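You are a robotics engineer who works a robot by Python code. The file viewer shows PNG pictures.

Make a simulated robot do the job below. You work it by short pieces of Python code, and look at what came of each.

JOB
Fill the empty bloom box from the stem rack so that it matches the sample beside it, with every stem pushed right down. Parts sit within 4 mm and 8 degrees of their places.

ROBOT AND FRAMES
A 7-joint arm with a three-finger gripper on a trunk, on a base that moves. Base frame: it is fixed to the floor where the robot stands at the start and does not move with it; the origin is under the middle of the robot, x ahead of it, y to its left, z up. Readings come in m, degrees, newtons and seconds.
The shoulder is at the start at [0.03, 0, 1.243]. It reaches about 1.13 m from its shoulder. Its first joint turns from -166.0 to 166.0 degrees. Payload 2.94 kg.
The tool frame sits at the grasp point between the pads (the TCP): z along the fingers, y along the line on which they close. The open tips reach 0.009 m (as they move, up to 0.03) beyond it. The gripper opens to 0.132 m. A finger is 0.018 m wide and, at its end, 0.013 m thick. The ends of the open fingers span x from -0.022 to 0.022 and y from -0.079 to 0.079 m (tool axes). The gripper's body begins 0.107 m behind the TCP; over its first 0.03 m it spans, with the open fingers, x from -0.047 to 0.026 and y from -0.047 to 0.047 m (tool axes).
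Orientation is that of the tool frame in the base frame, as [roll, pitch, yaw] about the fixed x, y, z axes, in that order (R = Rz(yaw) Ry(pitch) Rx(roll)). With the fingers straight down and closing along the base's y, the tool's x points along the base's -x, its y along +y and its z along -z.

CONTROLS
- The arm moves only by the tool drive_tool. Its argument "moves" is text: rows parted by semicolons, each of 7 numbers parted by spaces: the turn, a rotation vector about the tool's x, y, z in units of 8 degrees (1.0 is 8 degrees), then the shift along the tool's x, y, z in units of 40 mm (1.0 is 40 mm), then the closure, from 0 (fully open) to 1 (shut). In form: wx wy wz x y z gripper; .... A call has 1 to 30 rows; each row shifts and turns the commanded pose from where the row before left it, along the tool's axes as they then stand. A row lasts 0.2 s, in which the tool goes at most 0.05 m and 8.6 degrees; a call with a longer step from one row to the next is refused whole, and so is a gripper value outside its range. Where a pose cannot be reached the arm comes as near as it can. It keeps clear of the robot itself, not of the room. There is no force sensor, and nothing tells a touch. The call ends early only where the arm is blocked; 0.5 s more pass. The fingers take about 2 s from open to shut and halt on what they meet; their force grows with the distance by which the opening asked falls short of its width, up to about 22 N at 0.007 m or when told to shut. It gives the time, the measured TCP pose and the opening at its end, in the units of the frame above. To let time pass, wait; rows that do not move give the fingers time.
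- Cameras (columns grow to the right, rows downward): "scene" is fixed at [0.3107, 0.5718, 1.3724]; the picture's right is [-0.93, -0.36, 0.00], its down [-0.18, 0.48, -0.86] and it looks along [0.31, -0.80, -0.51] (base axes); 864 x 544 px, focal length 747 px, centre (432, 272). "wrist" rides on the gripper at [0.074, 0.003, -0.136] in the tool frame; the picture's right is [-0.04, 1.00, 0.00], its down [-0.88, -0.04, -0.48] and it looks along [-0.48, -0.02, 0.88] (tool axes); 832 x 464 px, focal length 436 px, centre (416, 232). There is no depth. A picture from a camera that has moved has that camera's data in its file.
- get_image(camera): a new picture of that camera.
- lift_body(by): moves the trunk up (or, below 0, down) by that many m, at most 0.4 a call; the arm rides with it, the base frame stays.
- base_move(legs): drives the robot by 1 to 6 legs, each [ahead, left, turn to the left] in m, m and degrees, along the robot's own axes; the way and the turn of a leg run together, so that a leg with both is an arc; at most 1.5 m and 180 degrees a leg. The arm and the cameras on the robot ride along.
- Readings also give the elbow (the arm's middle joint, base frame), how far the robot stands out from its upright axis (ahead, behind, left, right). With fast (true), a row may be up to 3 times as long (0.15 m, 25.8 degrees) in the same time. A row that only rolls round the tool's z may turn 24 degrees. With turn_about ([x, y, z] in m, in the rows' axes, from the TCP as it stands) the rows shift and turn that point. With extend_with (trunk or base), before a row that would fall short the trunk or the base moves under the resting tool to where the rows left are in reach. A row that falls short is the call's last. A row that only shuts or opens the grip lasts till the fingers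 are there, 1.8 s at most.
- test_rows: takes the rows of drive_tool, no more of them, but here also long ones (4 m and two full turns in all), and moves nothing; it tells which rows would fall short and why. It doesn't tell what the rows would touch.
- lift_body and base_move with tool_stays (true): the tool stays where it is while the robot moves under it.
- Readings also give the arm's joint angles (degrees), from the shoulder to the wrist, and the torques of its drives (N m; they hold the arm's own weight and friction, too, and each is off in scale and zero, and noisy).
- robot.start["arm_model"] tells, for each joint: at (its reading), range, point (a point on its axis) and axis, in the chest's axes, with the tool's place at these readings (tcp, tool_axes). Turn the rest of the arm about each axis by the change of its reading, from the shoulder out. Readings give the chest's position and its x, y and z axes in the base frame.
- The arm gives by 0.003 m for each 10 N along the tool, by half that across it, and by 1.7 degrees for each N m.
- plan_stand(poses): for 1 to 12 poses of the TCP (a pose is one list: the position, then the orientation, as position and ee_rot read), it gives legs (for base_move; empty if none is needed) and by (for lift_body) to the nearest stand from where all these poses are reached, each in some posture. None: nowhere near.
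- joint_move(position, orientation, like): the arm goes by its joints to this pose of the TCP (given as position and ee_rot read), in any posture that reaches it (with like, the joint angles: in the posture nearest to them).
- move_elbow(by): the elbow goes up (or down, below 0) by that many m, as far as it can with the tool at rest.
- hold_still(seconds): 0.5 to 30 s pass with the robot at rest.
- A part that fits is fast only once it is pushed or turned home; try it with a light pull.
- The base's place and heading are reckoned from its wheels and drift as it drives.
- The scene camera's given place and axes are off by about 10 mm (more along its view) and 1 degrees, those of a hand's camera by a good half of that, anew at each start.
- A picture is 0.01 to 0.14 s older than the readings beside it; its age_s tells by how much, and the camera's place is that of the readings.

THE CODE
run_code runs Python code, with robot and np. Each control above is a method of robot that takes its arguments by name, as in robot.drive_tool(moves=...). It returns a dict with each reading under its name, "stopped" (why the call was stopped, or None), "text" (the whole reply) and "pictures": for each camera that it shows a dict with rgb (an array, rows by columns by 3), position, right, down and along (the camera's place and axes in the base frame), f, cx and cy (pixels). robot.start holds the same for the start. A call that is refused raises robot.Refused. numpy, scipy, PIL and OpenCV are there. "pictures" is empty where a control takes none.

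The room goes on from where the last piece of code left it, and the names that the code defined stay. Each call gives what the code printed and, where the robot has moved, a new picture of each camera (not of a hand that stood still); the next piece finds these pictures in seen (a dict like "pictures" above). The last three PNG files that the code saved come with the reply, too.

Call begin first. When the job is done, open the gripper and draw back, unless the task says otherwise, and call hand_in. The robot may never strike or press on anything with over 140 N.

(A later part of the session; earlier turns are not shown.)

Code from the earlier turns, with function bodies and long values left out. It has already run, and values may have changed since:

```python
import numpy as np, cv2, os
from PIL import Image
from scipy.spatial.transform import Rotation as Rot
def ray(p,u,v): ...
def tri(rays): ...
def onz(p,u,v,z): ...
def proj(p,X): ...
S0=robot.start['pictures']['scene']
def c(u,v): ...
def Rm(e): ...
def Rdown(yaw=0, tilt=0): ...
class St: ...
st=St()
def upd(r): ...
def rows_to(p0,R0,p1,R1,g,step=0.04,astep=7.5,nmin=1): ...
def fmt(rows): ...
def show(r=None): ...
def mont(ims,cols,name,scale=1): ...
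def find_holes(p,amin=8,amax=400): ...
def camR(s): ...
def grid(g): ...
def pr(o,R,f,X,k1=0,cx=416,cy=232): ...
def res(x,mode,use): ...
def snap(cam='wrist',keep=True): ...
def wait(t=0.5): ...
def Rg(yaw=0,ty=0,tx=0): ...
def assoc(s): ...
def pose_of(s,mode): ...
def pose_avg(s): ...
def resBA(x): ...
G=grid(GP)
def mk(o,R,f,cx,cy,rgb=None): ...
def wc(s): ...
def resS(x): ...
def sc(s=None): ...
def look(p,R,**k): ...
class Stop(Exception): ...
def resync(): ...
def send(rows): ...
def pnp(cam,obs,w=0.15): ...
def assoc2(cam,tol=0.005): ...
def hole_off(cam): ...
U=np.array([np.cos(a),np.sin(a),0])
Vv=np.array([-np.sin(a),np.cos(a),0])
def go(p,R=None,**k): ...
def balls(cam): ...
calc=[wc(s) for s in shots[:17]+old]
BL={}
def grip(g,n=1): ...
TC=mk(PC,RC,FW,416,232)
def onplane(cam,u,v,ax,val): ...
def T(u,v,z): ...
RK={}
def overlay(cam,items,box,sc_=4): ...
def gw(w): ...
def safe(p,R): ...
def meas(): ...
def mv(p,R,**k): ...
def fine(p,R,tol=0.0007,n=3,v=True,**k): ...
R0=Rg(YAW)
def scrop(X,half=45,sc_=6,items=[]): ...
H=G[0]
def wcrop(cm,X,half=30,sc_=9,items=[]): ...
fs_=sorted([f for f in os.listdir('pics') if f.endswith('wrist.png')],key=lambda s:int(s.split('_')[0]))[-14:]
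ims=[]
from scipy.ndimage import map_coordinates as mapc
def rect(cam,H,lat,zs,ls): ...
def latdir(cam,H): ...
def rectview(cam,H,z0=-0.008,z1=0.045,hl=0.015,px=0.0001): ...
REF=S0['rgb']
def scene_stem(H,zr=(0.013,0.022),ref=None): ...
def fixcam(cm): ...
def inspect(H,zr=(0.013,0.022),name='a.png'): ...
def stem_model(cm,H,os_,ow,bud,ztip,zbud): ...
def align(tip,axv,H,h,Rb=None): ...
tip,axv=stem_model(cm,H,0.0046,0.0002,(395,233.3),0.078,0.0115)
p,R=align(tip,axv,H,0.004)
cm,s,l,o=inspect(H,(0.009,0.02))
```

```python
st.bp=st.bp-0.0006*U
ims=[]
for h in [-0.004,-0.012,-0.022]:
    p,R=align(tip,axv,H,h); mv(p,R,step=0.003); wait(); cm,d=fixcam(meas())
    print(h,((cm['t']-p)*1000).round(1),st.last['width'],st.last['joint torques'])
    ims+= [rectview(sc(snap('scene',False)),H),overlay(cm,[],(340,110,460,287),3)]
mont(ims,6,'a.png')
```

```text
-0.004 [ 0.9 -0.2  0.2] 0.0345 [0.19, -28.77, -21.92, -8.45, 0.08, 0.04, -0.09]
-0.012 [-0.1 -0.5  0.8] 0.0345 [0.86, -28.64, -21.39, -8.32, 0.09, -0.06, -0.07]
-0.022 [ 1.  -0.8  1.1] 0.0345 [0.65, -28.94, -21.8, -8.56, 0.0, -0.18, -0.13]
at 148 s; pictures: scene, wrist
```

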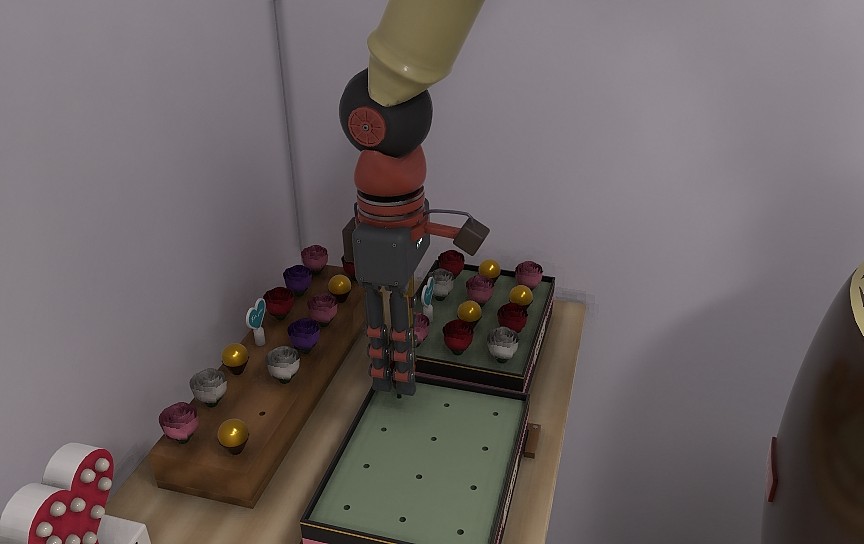

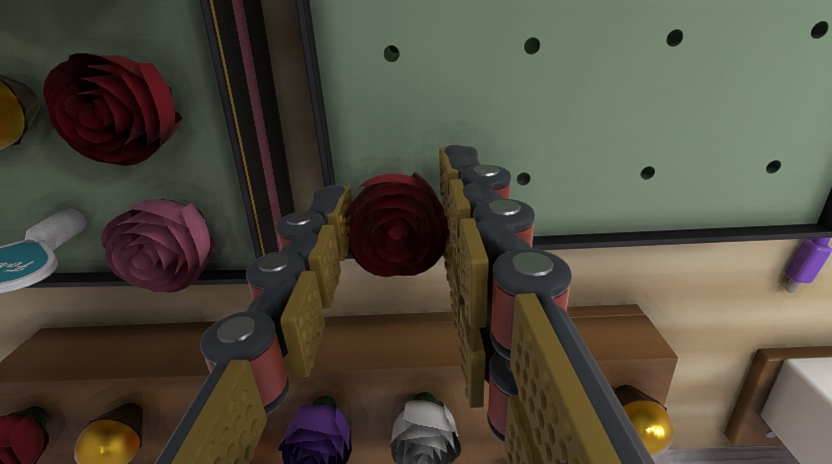

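```python
def boxshift():
    s=sc(snap('scene',False)); ob=assoc2(s,0.006)
    return np.array([np.r_[o[0],(onz(s,o[1],o[2],G[0,2])-G[o[0]])[:2]*1000] for o in ob]).round(1)
print(boxshift().T)
ims=[]
for h in [-0.028,-0.032,-0.035,-0.038]:
    p,R=align(tip,axv,H,h); mv(p,R,step=0.002); wait(); c0=meas(); cm,d=fixcam(c0)
    print(h,p[2].round(4),((cm['t']-p)*1000).round(1),st.last['width'],st.last['joint torques'])
    ims+= [overlay(cm,[],(340,110,460,287),3)]
mont(ims,4,'a.png')
```

```text
[[ 1.   2.   3.   4.   5.   6.   7.   8.   9.  10.  11. ]
 [ 1.   1.   1.   0.8  1.   0.8  0.9  0.8  0.7  0.7  0.7]
 [-0.8 -0.8 -0.8 -0.8 -0.7 -0.9 -0.8 -0.9 -0.8 -0.9 -0.8]]
-0.028 0.8813 [ 1.2 -0.7 -0.3] 0.0345 [0.57, -29.66, -22.56, -8.81, 0.08, -0.53, -0.19]
-0.032 0.8773 [ 0.9 -0.1  0.6] 0.0345 [0.74, -29.59, -21.45, -8.2, 0.22, -0.37, -0.13]
-0.035 0.8743 [ 0.3 -0.3  0.5] 0.0345 [0.51, -29.41, -20.73, -7.35, 0.01, 0.06, -0.13]
-0.038 0.8713 [ 0.4 -0.7  2.7] 0.0345 [0.63, -25.15, -18.23, -6.74, -0.05, 0.02, -0.11]
at 153 s; pictures: scene, wrist, a.png
```

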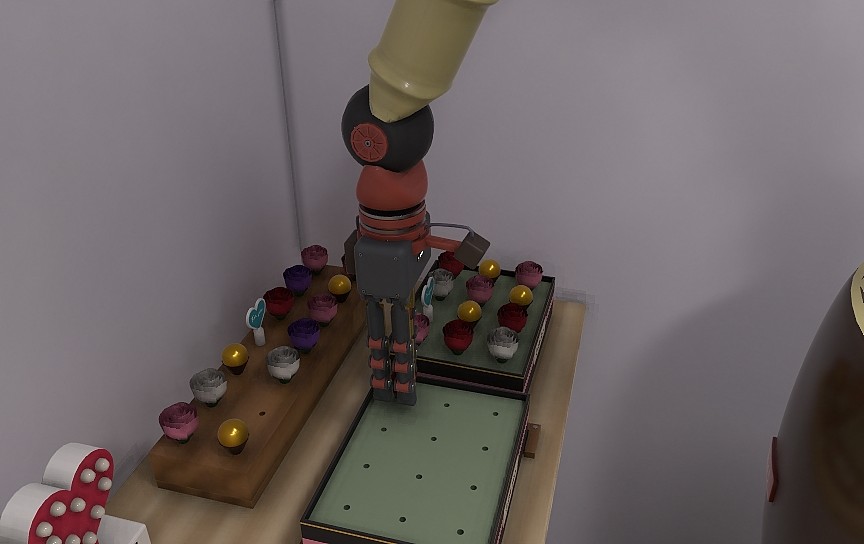

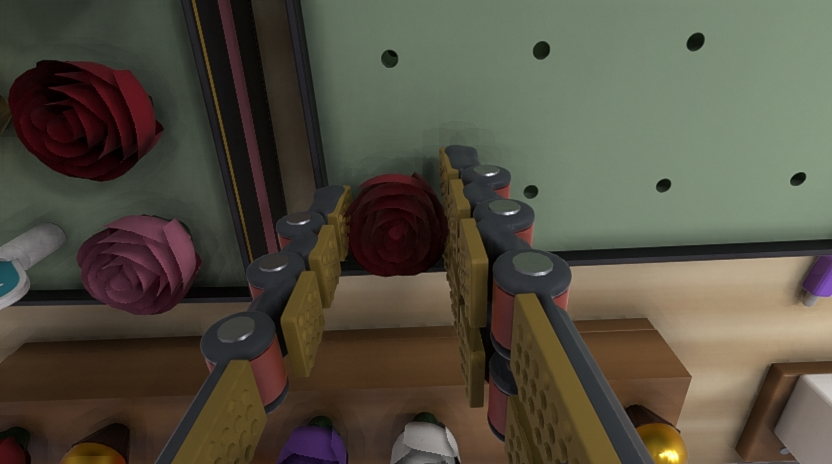

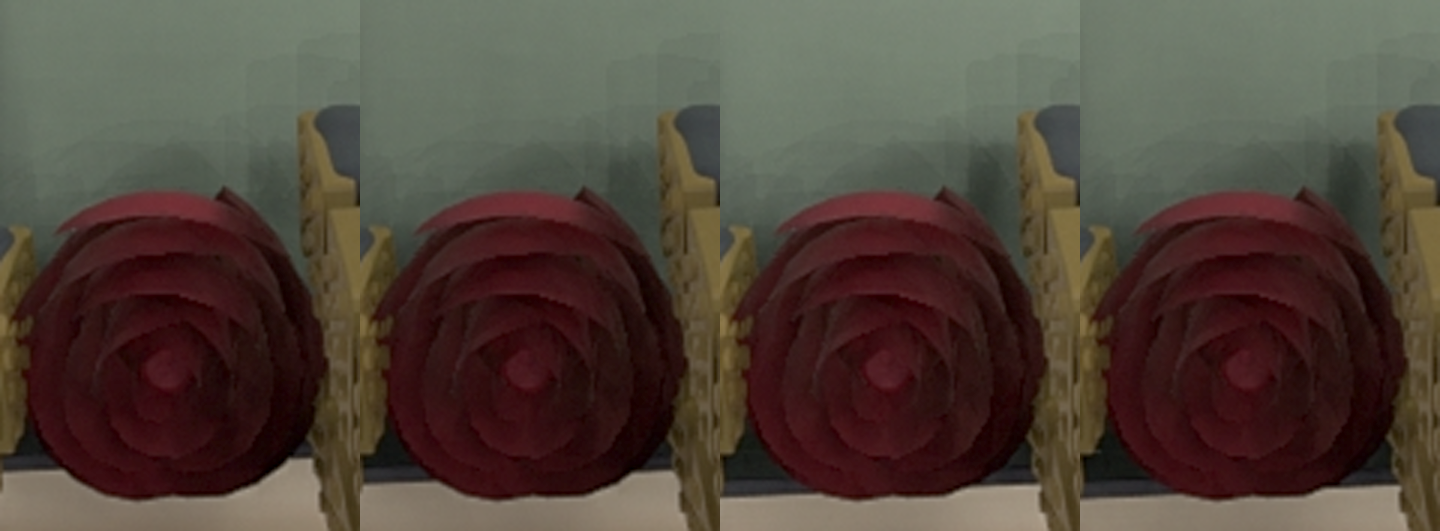

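```python
A_=calc[1];B_=calc[3];C_=calc[11]
mont([overlay(A_,[],(210,20,290,100),8),overlay(A_,[],(240,280,320,360),8),overlay(B_,[],(160,10,240,90),8),overlay(B_,[],(230,230,310,310),8),overlay(sc(S0),[],(345,335,425,415),8),overlay(sc(S0),[],(480,355,560,435),8)],3,'a.png')
```

```text
at 153 s; pictures: a.png
```

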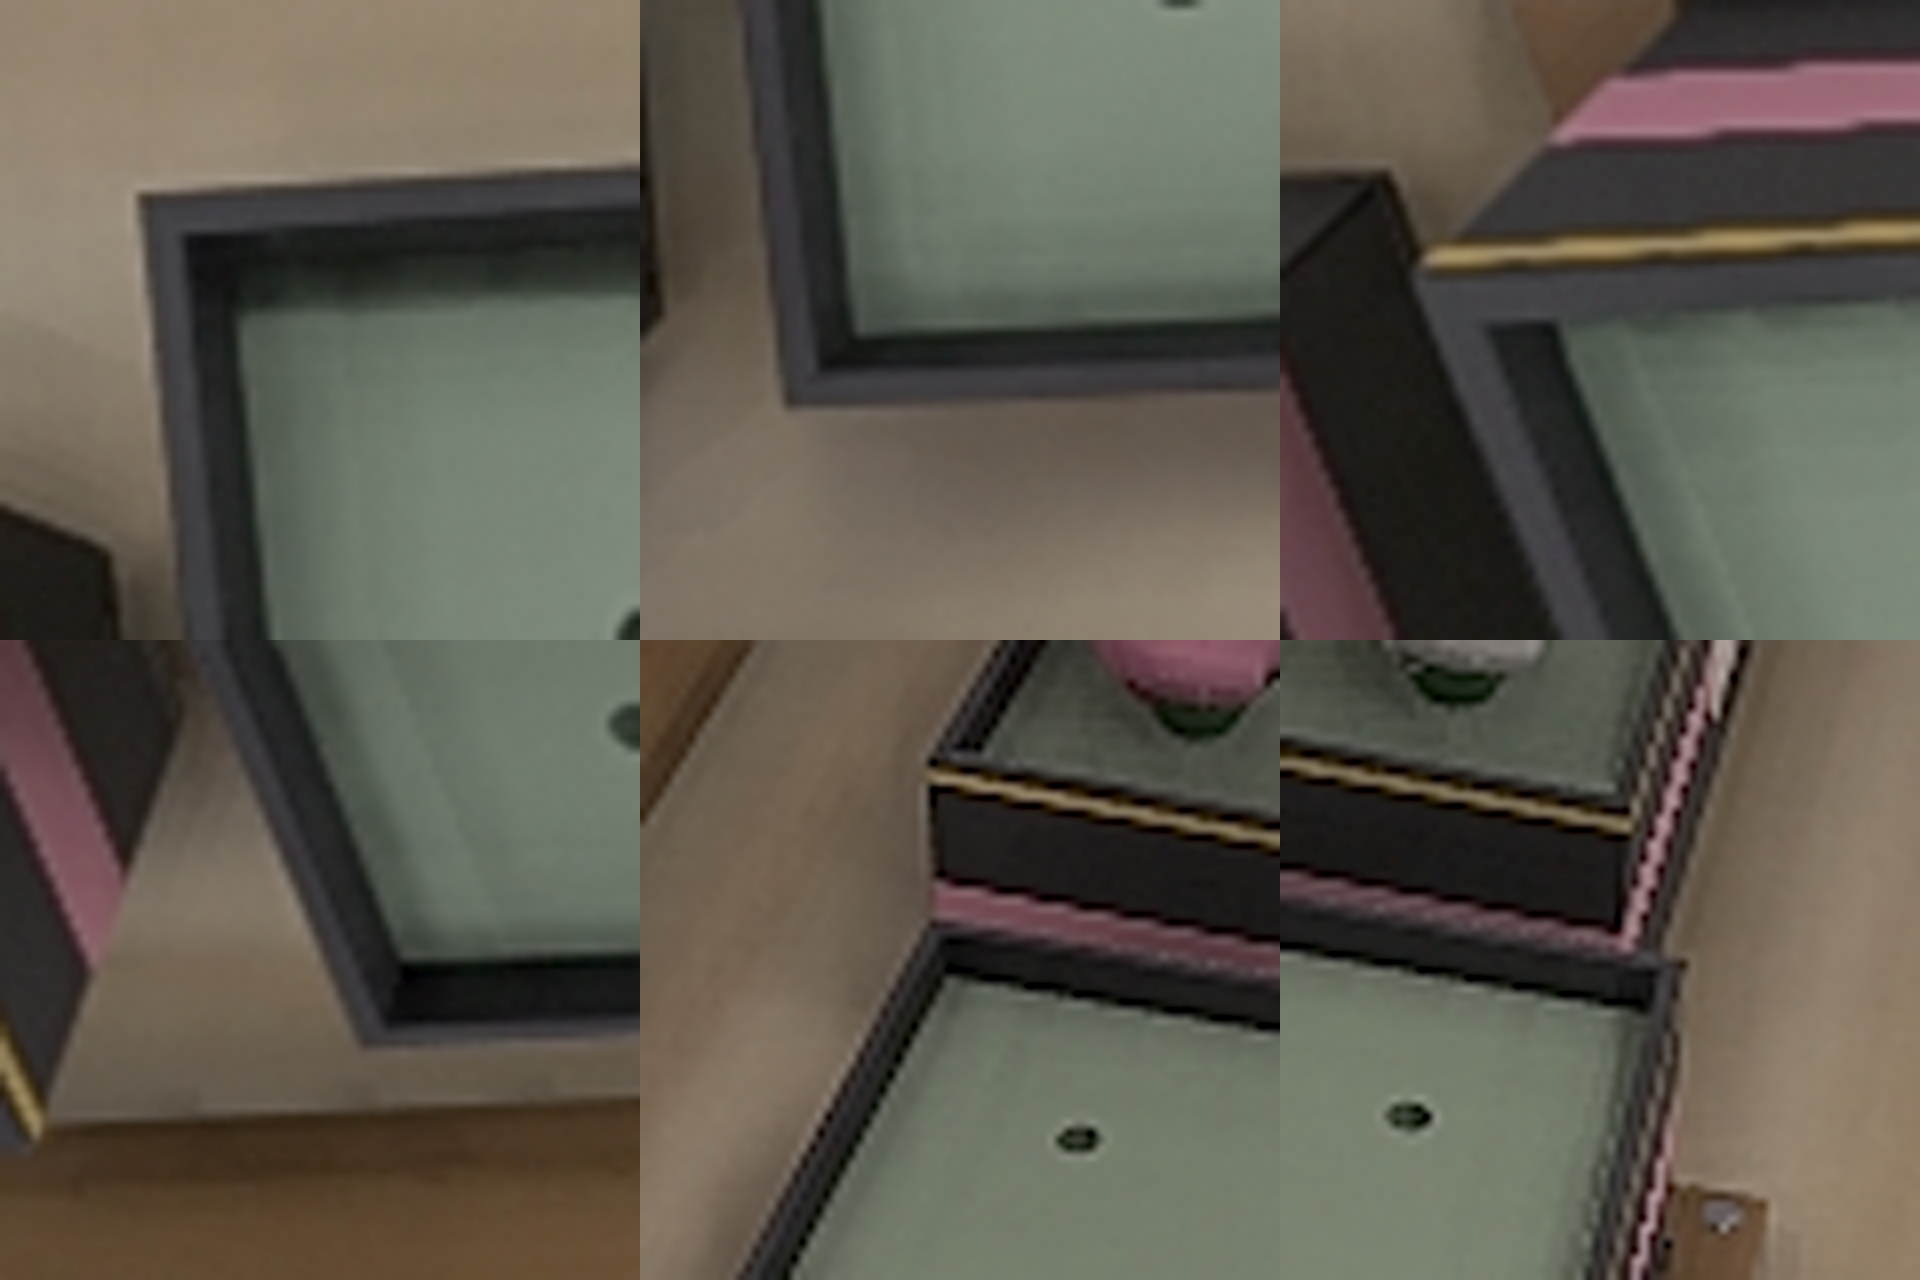

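```python
for pts in [((785-640,405),(360,1047-640),(930-640,927-640)),((855-640,335),(400,963-640),(946-640,975-640))]:
    Xc,e=tri([ray(A_,240+pts[0][0]/8,280+pts[0][1]/8),ray(B_,230+pts[1][0]/8,230+pts[1][1]/8),ray(sc(),345+pts[2][0]/8,335+pts[2][1]/8)])
    print(Xc,(Xc-H)@U,(Xc-H)@Vv,np.array(e)*1000)
ims=[]
for h in [-0.041]:
    p,R=align(tip,axv,H,h); mv(p,R,step=0.002); wait(); c0=meas(); cm,d=fixcam(c0)
    print(h,p[2].round(4),((cm['t']-p)*1000).round(1),st.last['width'],st.last['joint torques'])
    ims+= [overlay(cm,[],(340,110,460,287),3)]
mont(ims,4,'a.png')
```

```text
[ 0.6123 -0.0424  0.8383] 0.03236946024093279 -0.03209046328025495 [0.3952 0.9491 0.6041]
[ 0.6086 -0.0395  0.8319] 0.028954877092328697 -0.02879787616518196 [0.6475 0.6277 0.2187]
-0.041 0.8683 [ 0.8 -1.2  6.4] 0.0345 [1.17, -22.52, -16.58, -5.8, -0.01, -0.66, -0.14]
at 155 s; pictures: scene, wrist, a.png
```

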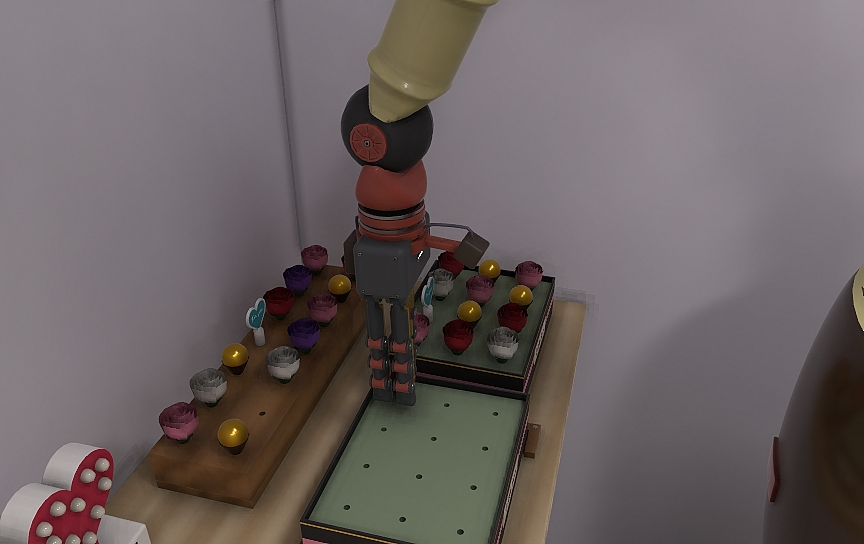

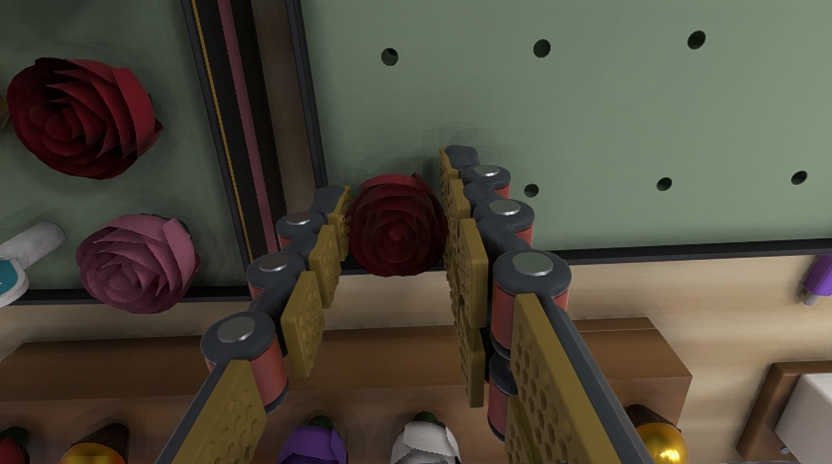

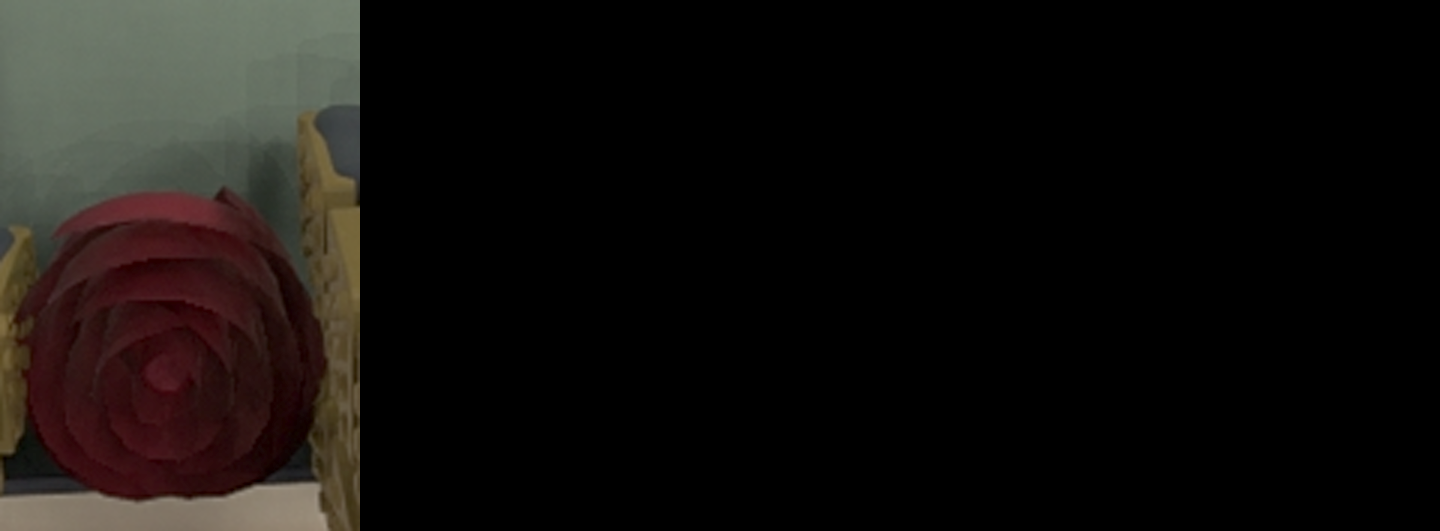

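```python
p,R=align(tip,axv,H,-0.035); mv(p,R,step=0.003)
print(grip(gw(0.042)))
mv(p+[0,0,0.04],R,step=0.008)
mv([0.50,0.03,0.97],R0); wait(); cm,d=fixcam(meas())
print(boxshift().T)
s=sc(snap('scene',False))
SM=BL['s3'].copy()
mont([overlay(s,[],(370,290,530,420),6),overlay(cm,[],(120,200,440,460),3)],2,'a.png')
```

```text
0.042
[[ 1.   2.   3.   4.   5.   6.   7.   8.   9.  10.  11. ]
 [-0.3 -0.5 -0.1 -0.3 -0.1  0.1 -0.  -0.1  0.2  0.2  0.1]
 [-0.8 -0.6 -0.9 -0.9 -0.6 -1.  -0.8 -0.5 -1.  -0.8 -0.6]]
at 161 s; pictures: scene, wrist, a.png
```

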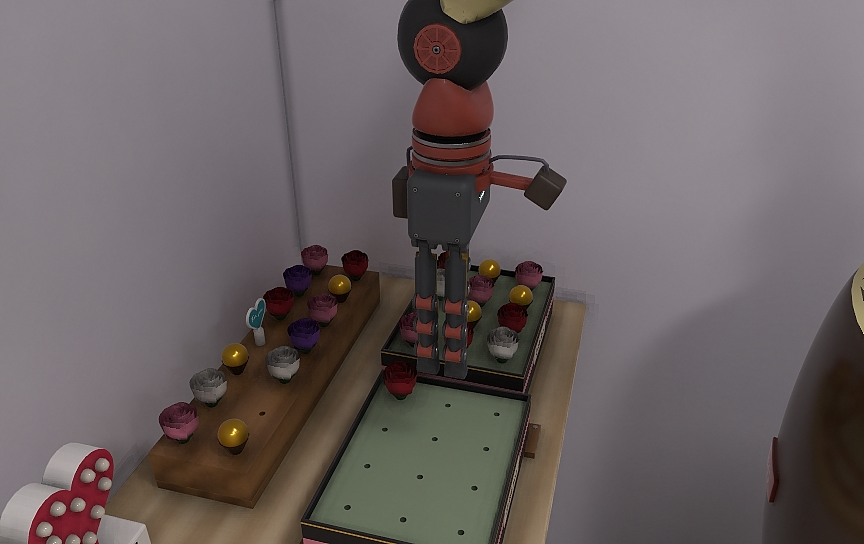

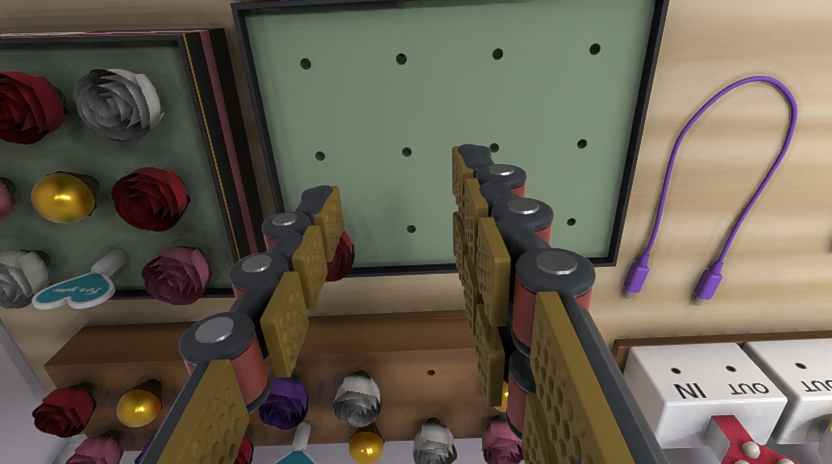

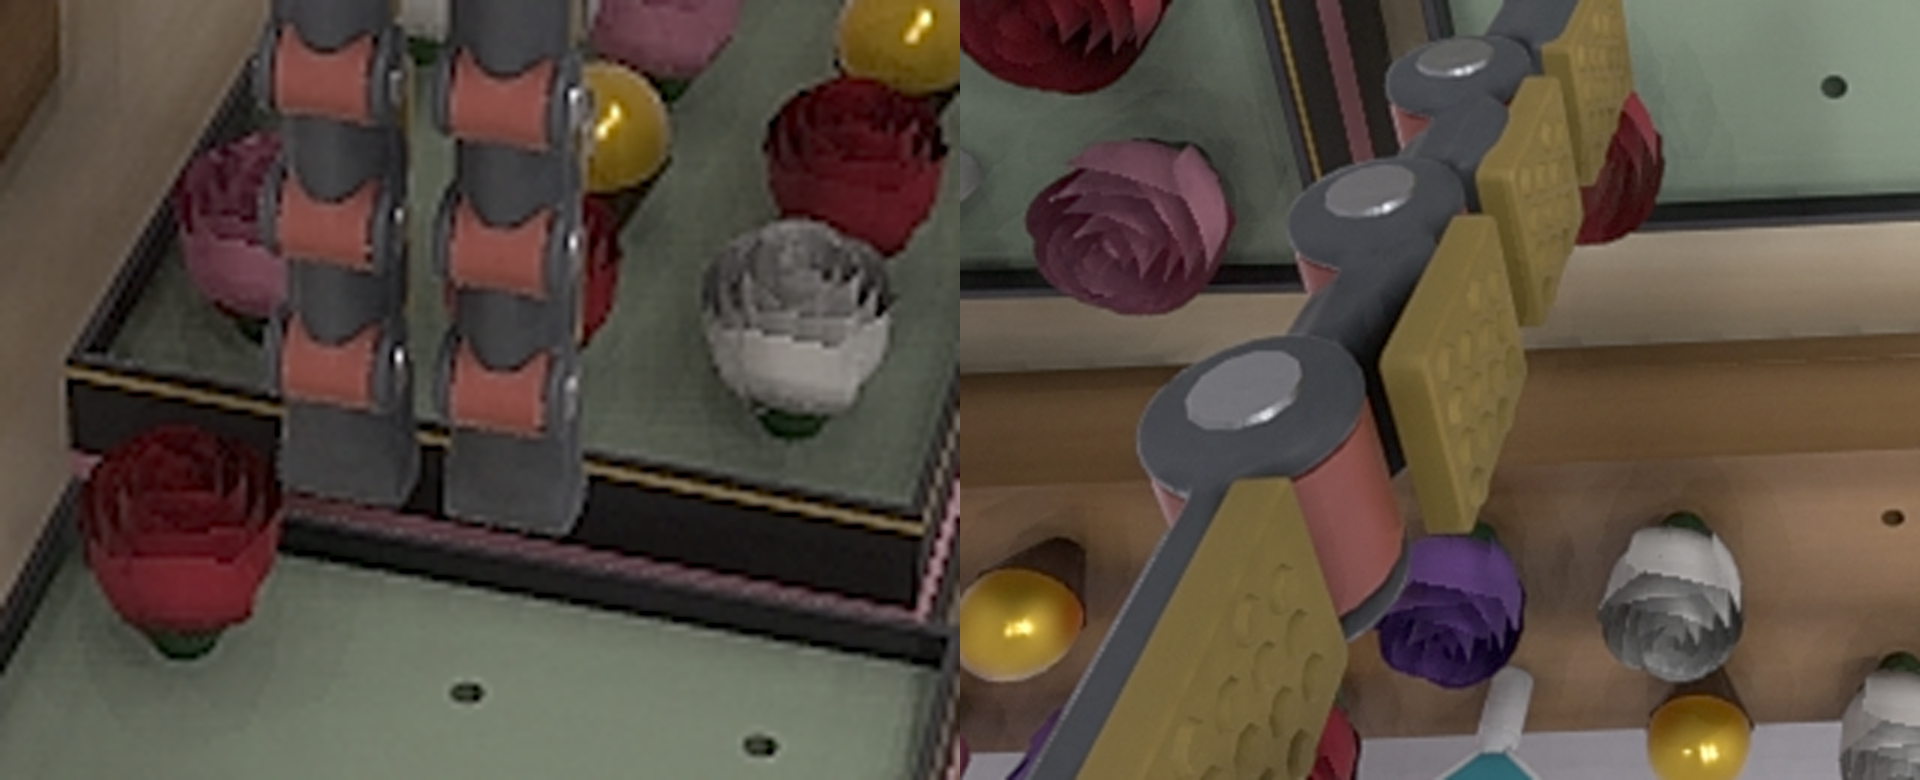

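```python
GREF=G.copy(); filled={0}
def update_G(v=True):
    global G,REF
    s=sc(snap('scene',False)); ob=[o for o in assoc2(s,0.004) if o[0] not in filled]
    if len(ob)<1: print('no holes seen');return
    ids=[o[0] for o in ob];P=np.array([onz(s,o[1],o[2],G[0,2]) for o in ob]);Q=GREF[ids]
    th=st.__dict__.get('th',0)
    if len(ob)>=4:
        A=Q-Q.mean(0);B=P-P.mean(0);th=np.arctan2((A[:,0]*B[:,1]-A[:,1]*B[:,0]).sum(),(A[:,:2]*B[:,:2]).sum());st.th=th
    Rz=Rot.from_rotvec([0,0,th]).as_matrix();G=(GREF-Q.mean(0))@Rz.T+P.mean(0);REF=s['rgb']
    if v: print('box',len(ob),'shift',((G-GREF).mean(0)*1000).round(1),'deg',round(np.degrees(th),2),'res',(np.abs(G[ids]-P).max()*1000).round(2))
ZT=0.975
def pick(k,wopen,wclose,z,R=None,dy=0.0):
    R=R0 if R is None else R; X=RK[k]+R[:,1]*dy
    mv([X[0],X[1],ZT],R,g=gw(wopen),step=0.035); update_G()
    mv([X[0],X[1],z+0.04],R,step=0.02)
    cm=fine([X[0],X[1],z+0.03],R,step=0.01,v=False,tol=0.001,n=2); i0=overlay(cm,[(RK[k]+[0,0,0.03],0.0185,(0,255,255))],(310,110,490,287),3)
    cm=fine([X[0],X[1],z],R,step=0.006,v=False,tol=0.001,n=2); i1=overlay(cm,[],(310,110,490,287),3)
    print('grasp err',((cm['t']-[X[0],X[1],z])*1000).round(1))
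    w=grip(gw(wclose)); cm=meas(); print('width',w,st.last['joint torques']); i2=overlay(cm,[],(310,110,490,287),3)
    mv([X[0],X[1],z+0.042],R,step=0.004); mv([X[0],X[1],ZT],R,step=0.02)
    mont([i0,i1,i2],3,'p.png')
def hover(i,z=0.917,R=None):
    global H
    R=R0 if R is None else R; H=G[i].copy()
    mv([H[0],H[1],ZT],R,step=0.025); mv([H[0],H[1],z+0.01],R,step=0.015); mv([H[0],H[1],z],R,step=0.005); wait()
    return inspect(H)
pick('f0',0.042,0.020,0.875)
cm,s,l,o=hover(1)
```

```text
box 11 shift [-0.1 -0.8  0. ] deg -0.2 res 0.11
grasp err [0.7 0.2 0.8]
width 0.0277 [-0.31, -35.59, -24.75, -10.88, 0.09, -0.15, -0.12]
tcp-H (vision-fixed) [-0.4  0.6 85. ] scene lat [0.94 0.34 0.  ] 0.31 [ 0.4  0.3  0.4  0.7  0.7  0.3  0.2  0.1 -0.5 -0.8] w 0.0277
at 182 s; pictures: scene, wrist, p.png, a.png
```

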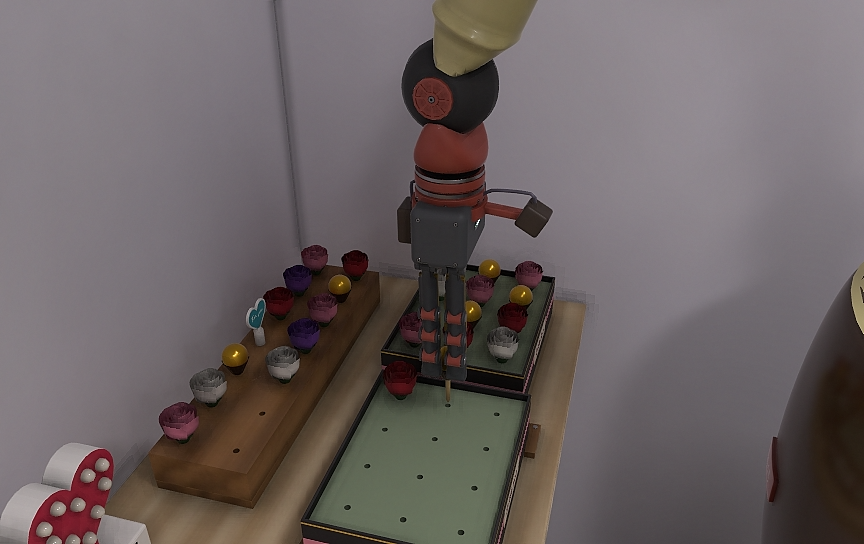

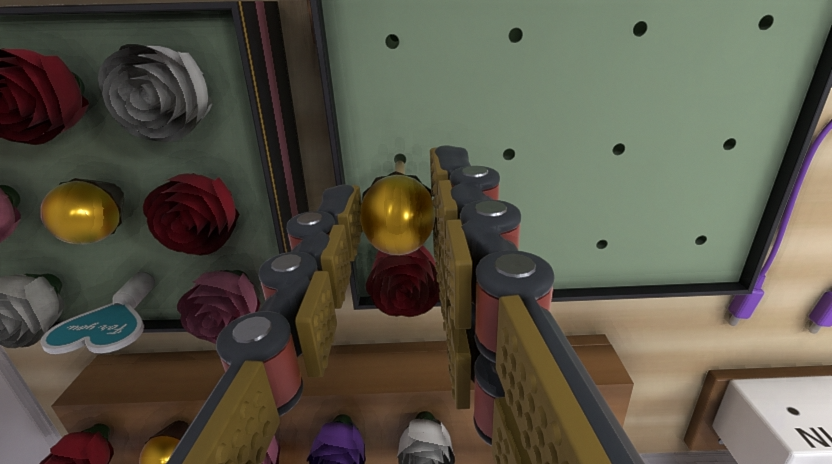

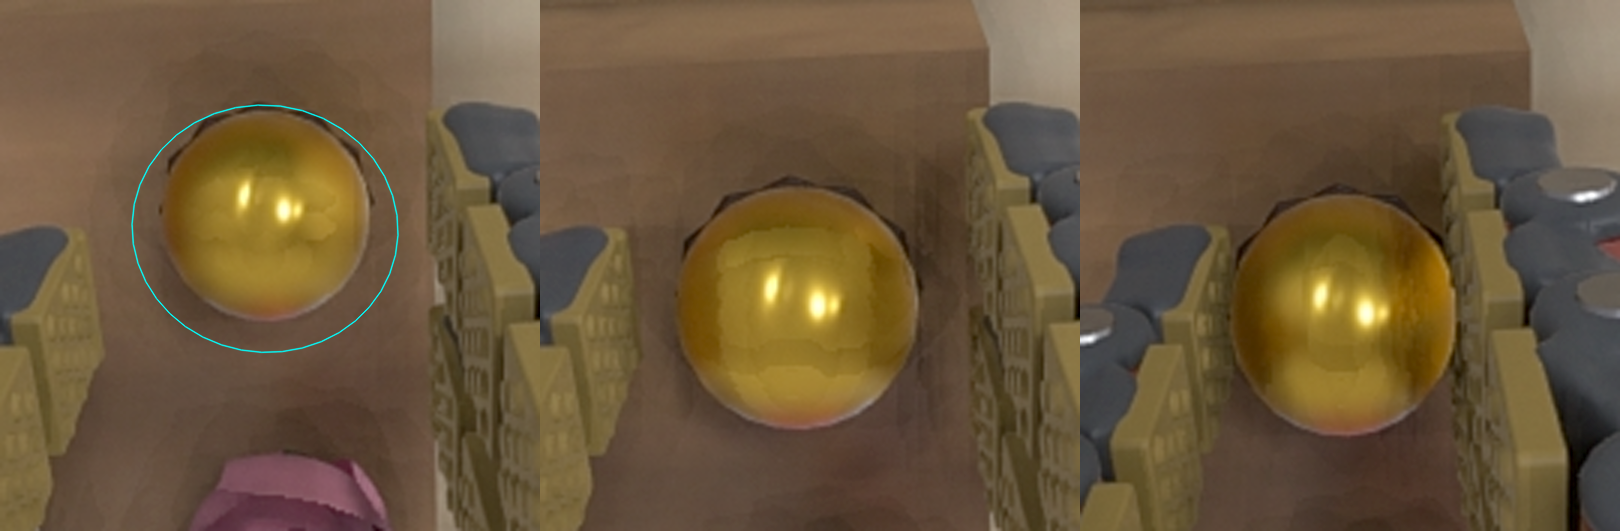

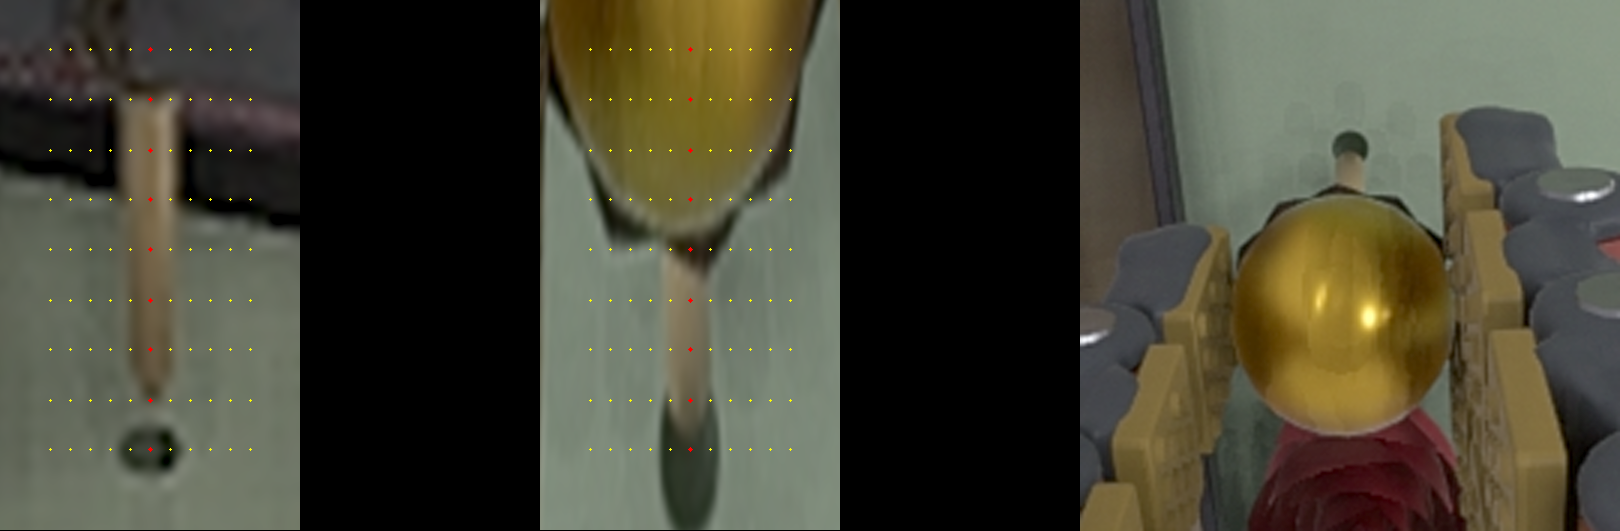

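```python
def insert(zs,R=None):
    p=st.wp.copy();R=st.wR;ims=[]
    for z in zs:
        p[2]=z; mv(p,R,step=0.003); wait(); cm,d=fixcam(meas()); e=(cm['t']-p)*1000
        print(' z',round(z,4),'is',cm['t'][2].round(4),e.round(1),st.last['width'],st.last['joint torques'])
        ims.append(overlay(cm,[],(340,110,460,287),2))
        if z>0.885 and e[2]>3.5: print('resists early');break
    mont(ims,len(ims),'i.png'); return cm
cm=insert([0.905,0.89,0.88,0.876,0.873,0.870])
```

```text
z 0.905 is 0.9054 [-1.5 -0.2  0.4] 0.0277 [1.14, -24.42, -20.23, -6.91, -0.02, 0.26, -0.05]
 z 0.89 is 0.8921 [-1.5 -0.5  2.1] 0.0277 [0.88, -25.55, -20.19, -7.18, 0.06, -0.06, -0.1]
 z 0.88 is 0.8818 [-0.8 -0.3  1.8] 0.0277 [0.58, -26.28, -20.11, -6.28, 0.09, -0.2, -0.13]
 z 0.876 is 0.8776 [-0.6  0.2  1.6] 0.0277 [0.17, -25.34, -19.36, -7.1, 0.1, -0.1, -0.1]
 z 0.873 is 0.8765 [-0.1  0.1  3.5] 0.0274 [0.51, -22.25, -17.57, -6.19, -0.1, -0.51, -0.15]
 z 0.87 is 0.8744 [0.3 0.2 4.4] 0.0274 [0.09, -22.07, -16.19, -5.11, 0.13, -0.34, -0.12]
at 192 s; pictures: scene, wrist, i.png
```

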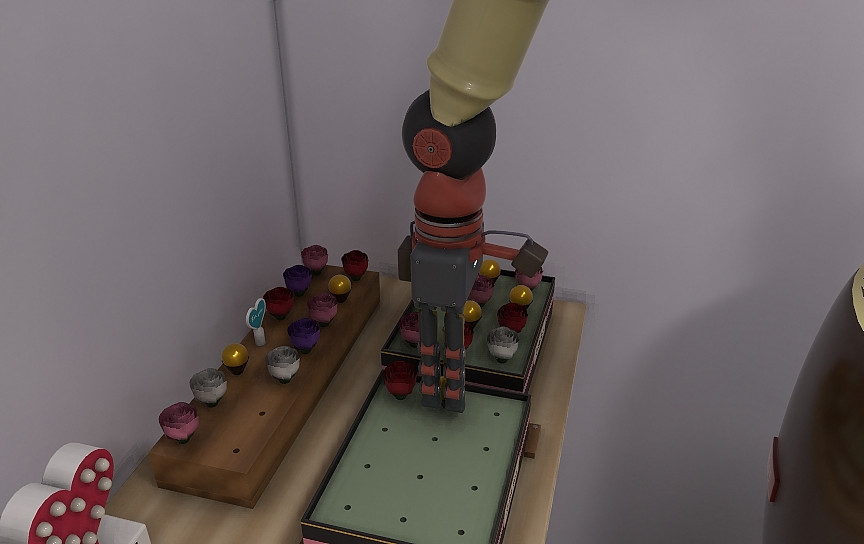

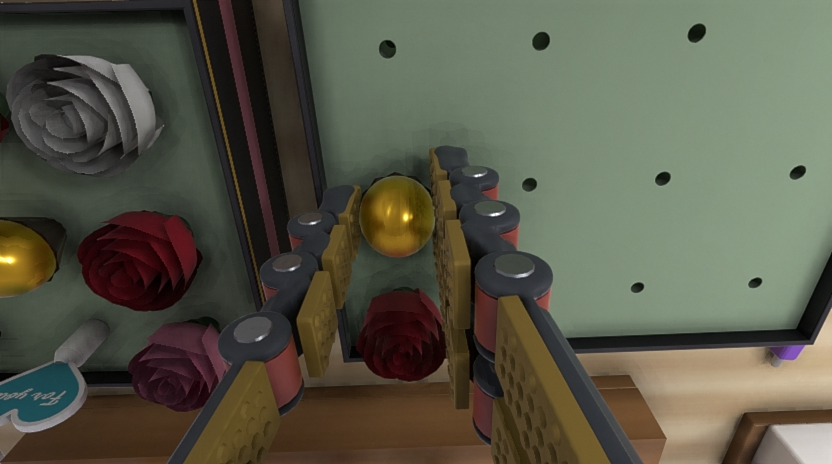

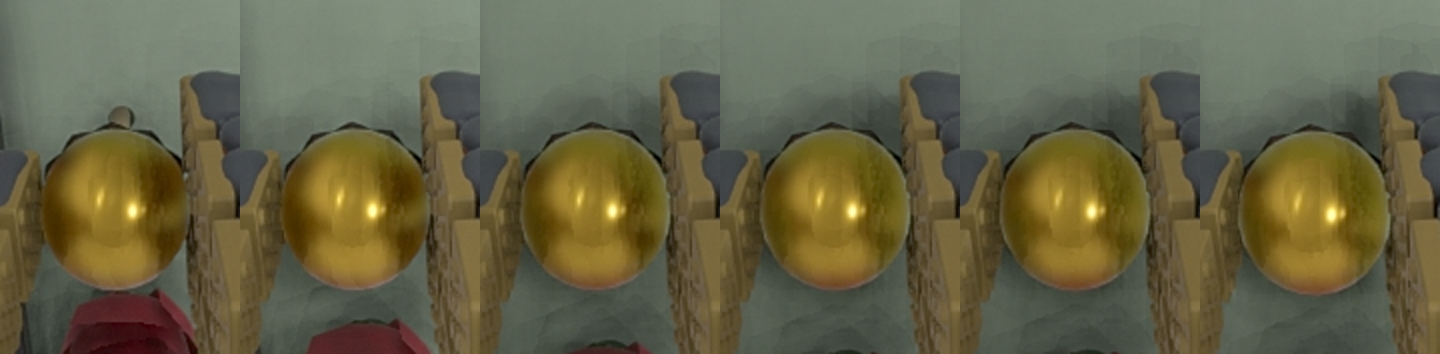

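```python
def release(i,z,wopen):
    p=st.wp.copy();R=st.wR;p[2]=z; mv(p,R,step=0.003); print('open',grip(gw(wopen)))
    mv(p+[0,0,0.035],R,step=0.007); p[2]=ZT; mv(p,R,step=0.025); filled.add(i)
release(1,0.874,0.038)
pick('f4',0.045,0.026,0.876)
cm,s,l,o=hover(2)
```

```text
open 0.0379
box 10 shift [-0.1 -0.9  0. ] deg -0.12 res 0.15
grasp err [ 0.4  0.8 -0.1]
width 0.0346 [1.01, -34.82, -23.21, -10.84, -0.1, -0.18, -0.12]
tcp-H (vision-fixed) [ 0.6  1.4 82.7] scene lat [0.97 0.25 0.  ] -0.82 [-1.  -0.9 -0.9 -0.8 -0.8 -0.8 -0.8 -0.8 -0.7 -0.4] w 0.0346
at 217 s; pictures: scene, wrist, p.png, a.png
```

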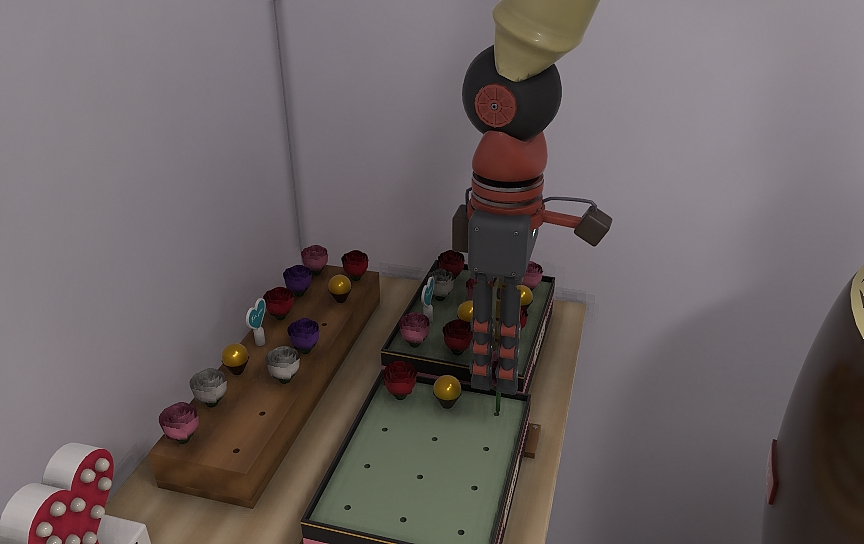

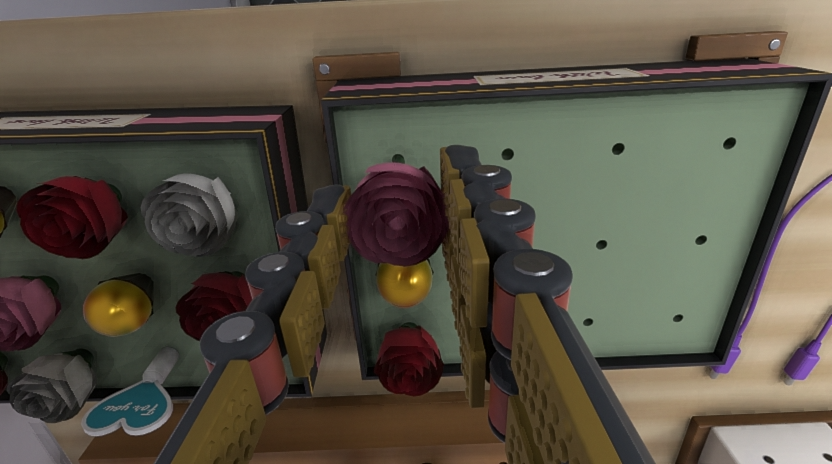

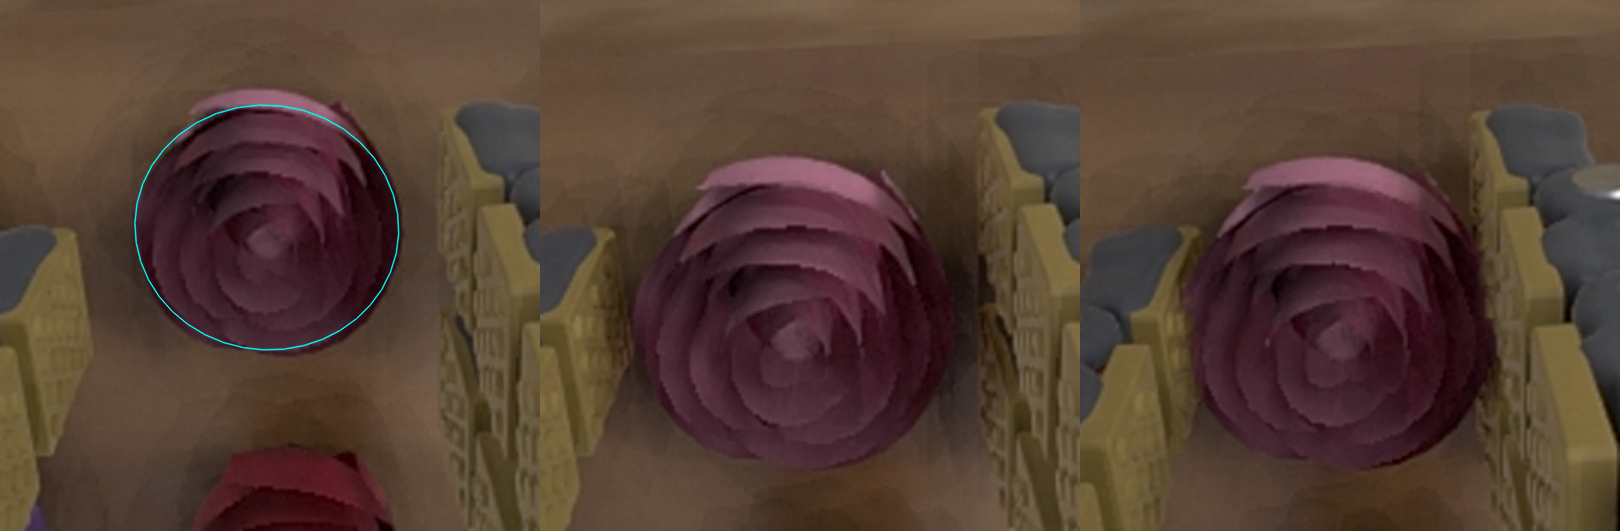

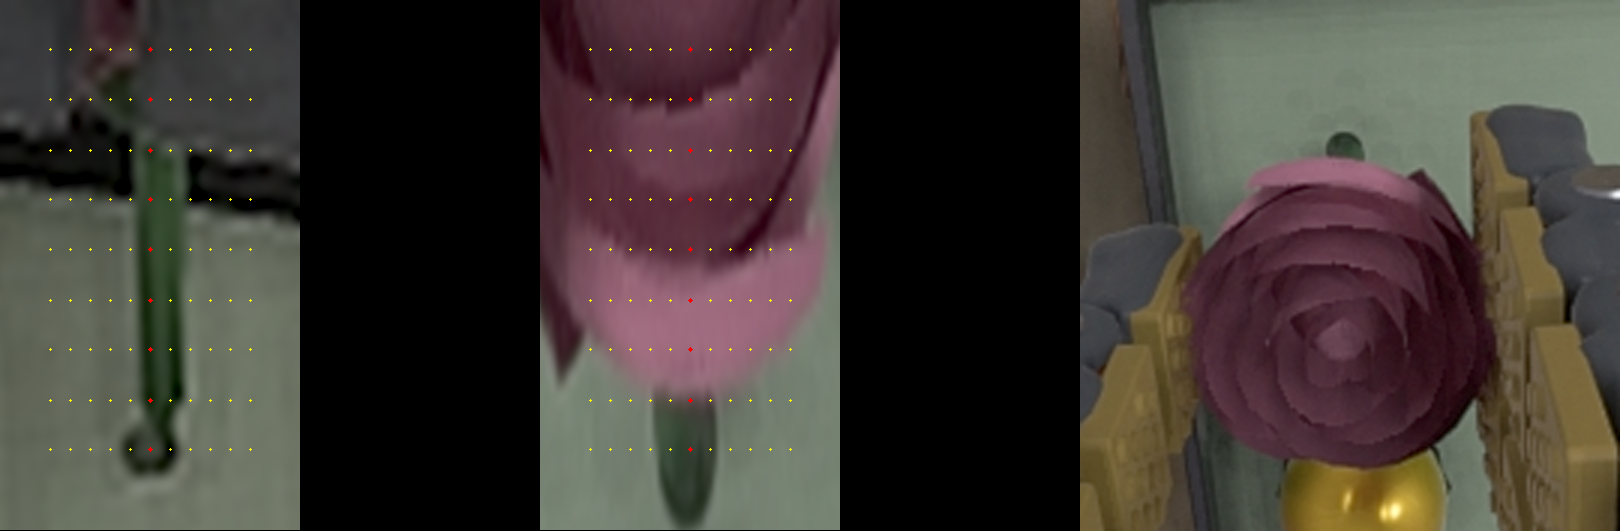

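```python
def nudge(os_,ow,dz=0):
    ls=latdir(sc(),H);lw=latdir(cm,H)
    d=np.linalg.solve(np.array([ls[:2],lw[:2]]),[os_/1000,ow/1000]); print('nudge',(-d*1000).round(1))
    ez=cm['t'][2]-st.wp[2]; st.bp[2]-=0.7*ez
    mv(st.wp-np.r_[d,0]+[0,0,dz],st.wR,step=0.005); wait()
nudge(-1.0,0.6)
cm,s,l,o=inspect(H)
```

```text
nudge [ 1.2 -0.7]
tcp-H (vision-fixed) [ 1.7 -0.3 86.3] scene lat [0.97 0.25 0.  ] 0.42 [0.4 0.4 0.5 0.4 0.4 0.4 0.4 0.4 0.5 0.6] w 0.0346
at 218 s; pictures: scene, wrist, a.png
```

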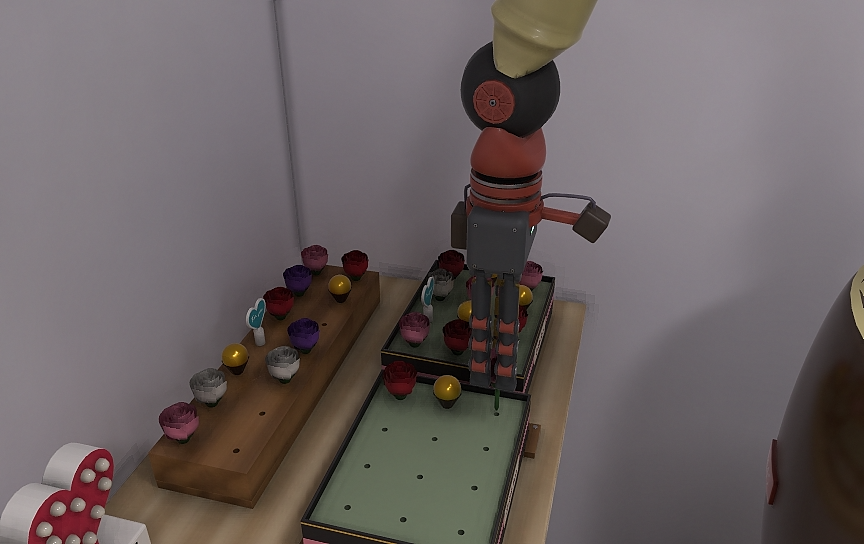

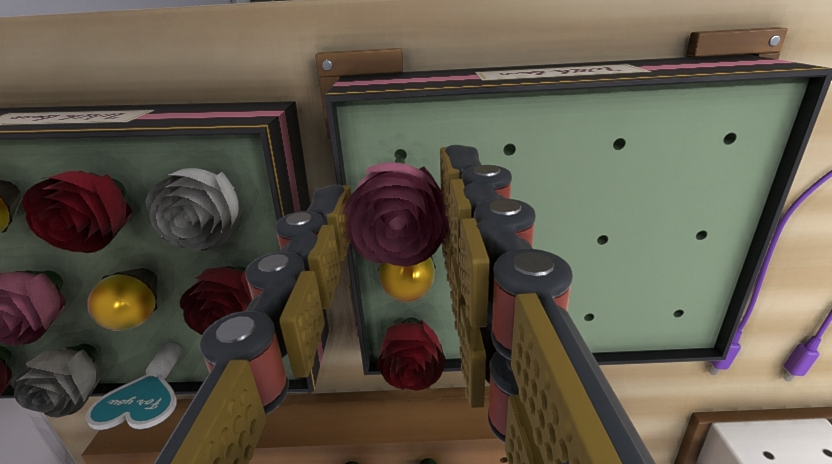

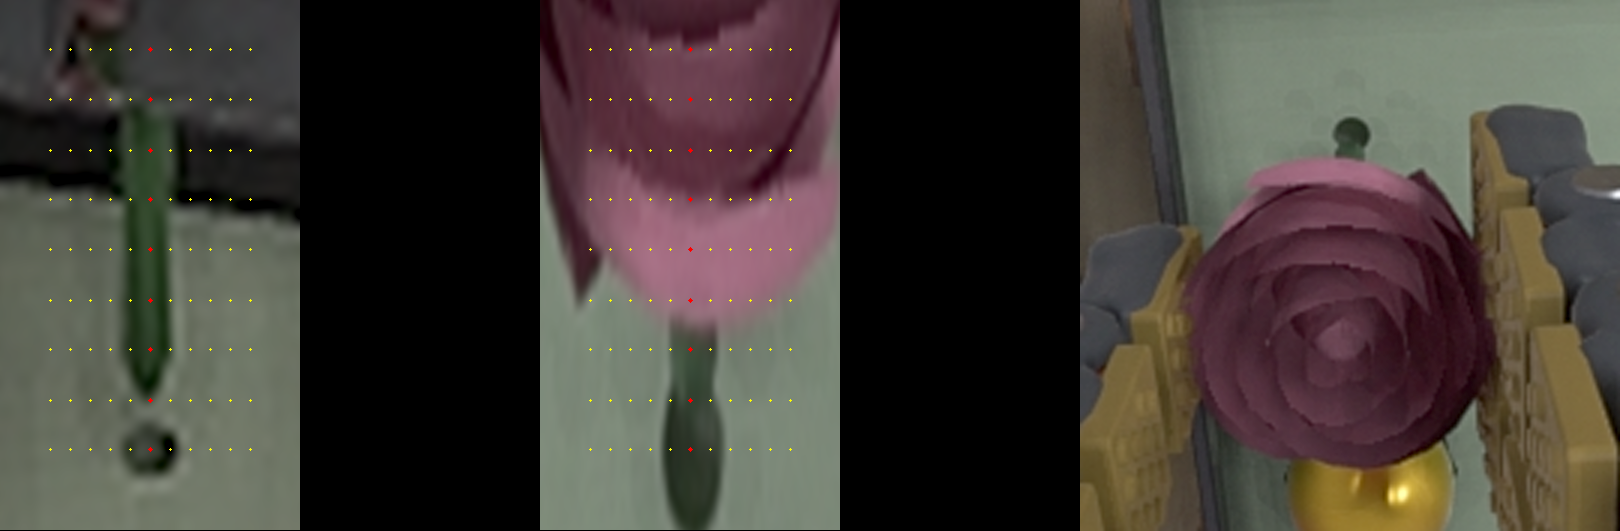

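```python
cm=insert([0.905,0.89,0.88,0.877,0.874,0.871])
```

```text
z 0.905 is 0.9055 [0.6 1.1 0.5] 0.0346 [0.33, -22.06, -19.63, -7.04, 0.04, 0.03, -0.09]
 z 0.89 is 0.8919 [-0.5  0.2  1.9] 0.0346 [0.86, -22.83, -19.27, -6.31, -0.01, 0.03, -0.13]
 z 0.88 is 0.8817 [0.5 0.1 1.7] 0.0346 [0.71, -23.4, -19.46, -6.18, 0.15, 0.01, -0.14]
 z 0.877 is 0.8781 [ 0.7 -0.2  1.1] 0.0346 [0.6, -22.65, -18.65, -6.24, 0.07, -0.28, -0.08]
 z 0.874 is 0.878 [ 0.7 -0.3  4. ] 0.0346 [-0.12, -19.0, -16.47, -5.75, 0.07, -0.66, -0.06]
 z 0.871 is 0.878 [ 0.7 -0.3  7. ] 0.0346 [0.34, -19.13, -15.87, -6.1, 0.15, -0.84, -0.11]
at 227 s; pictures: scene, wrist, i.png
```

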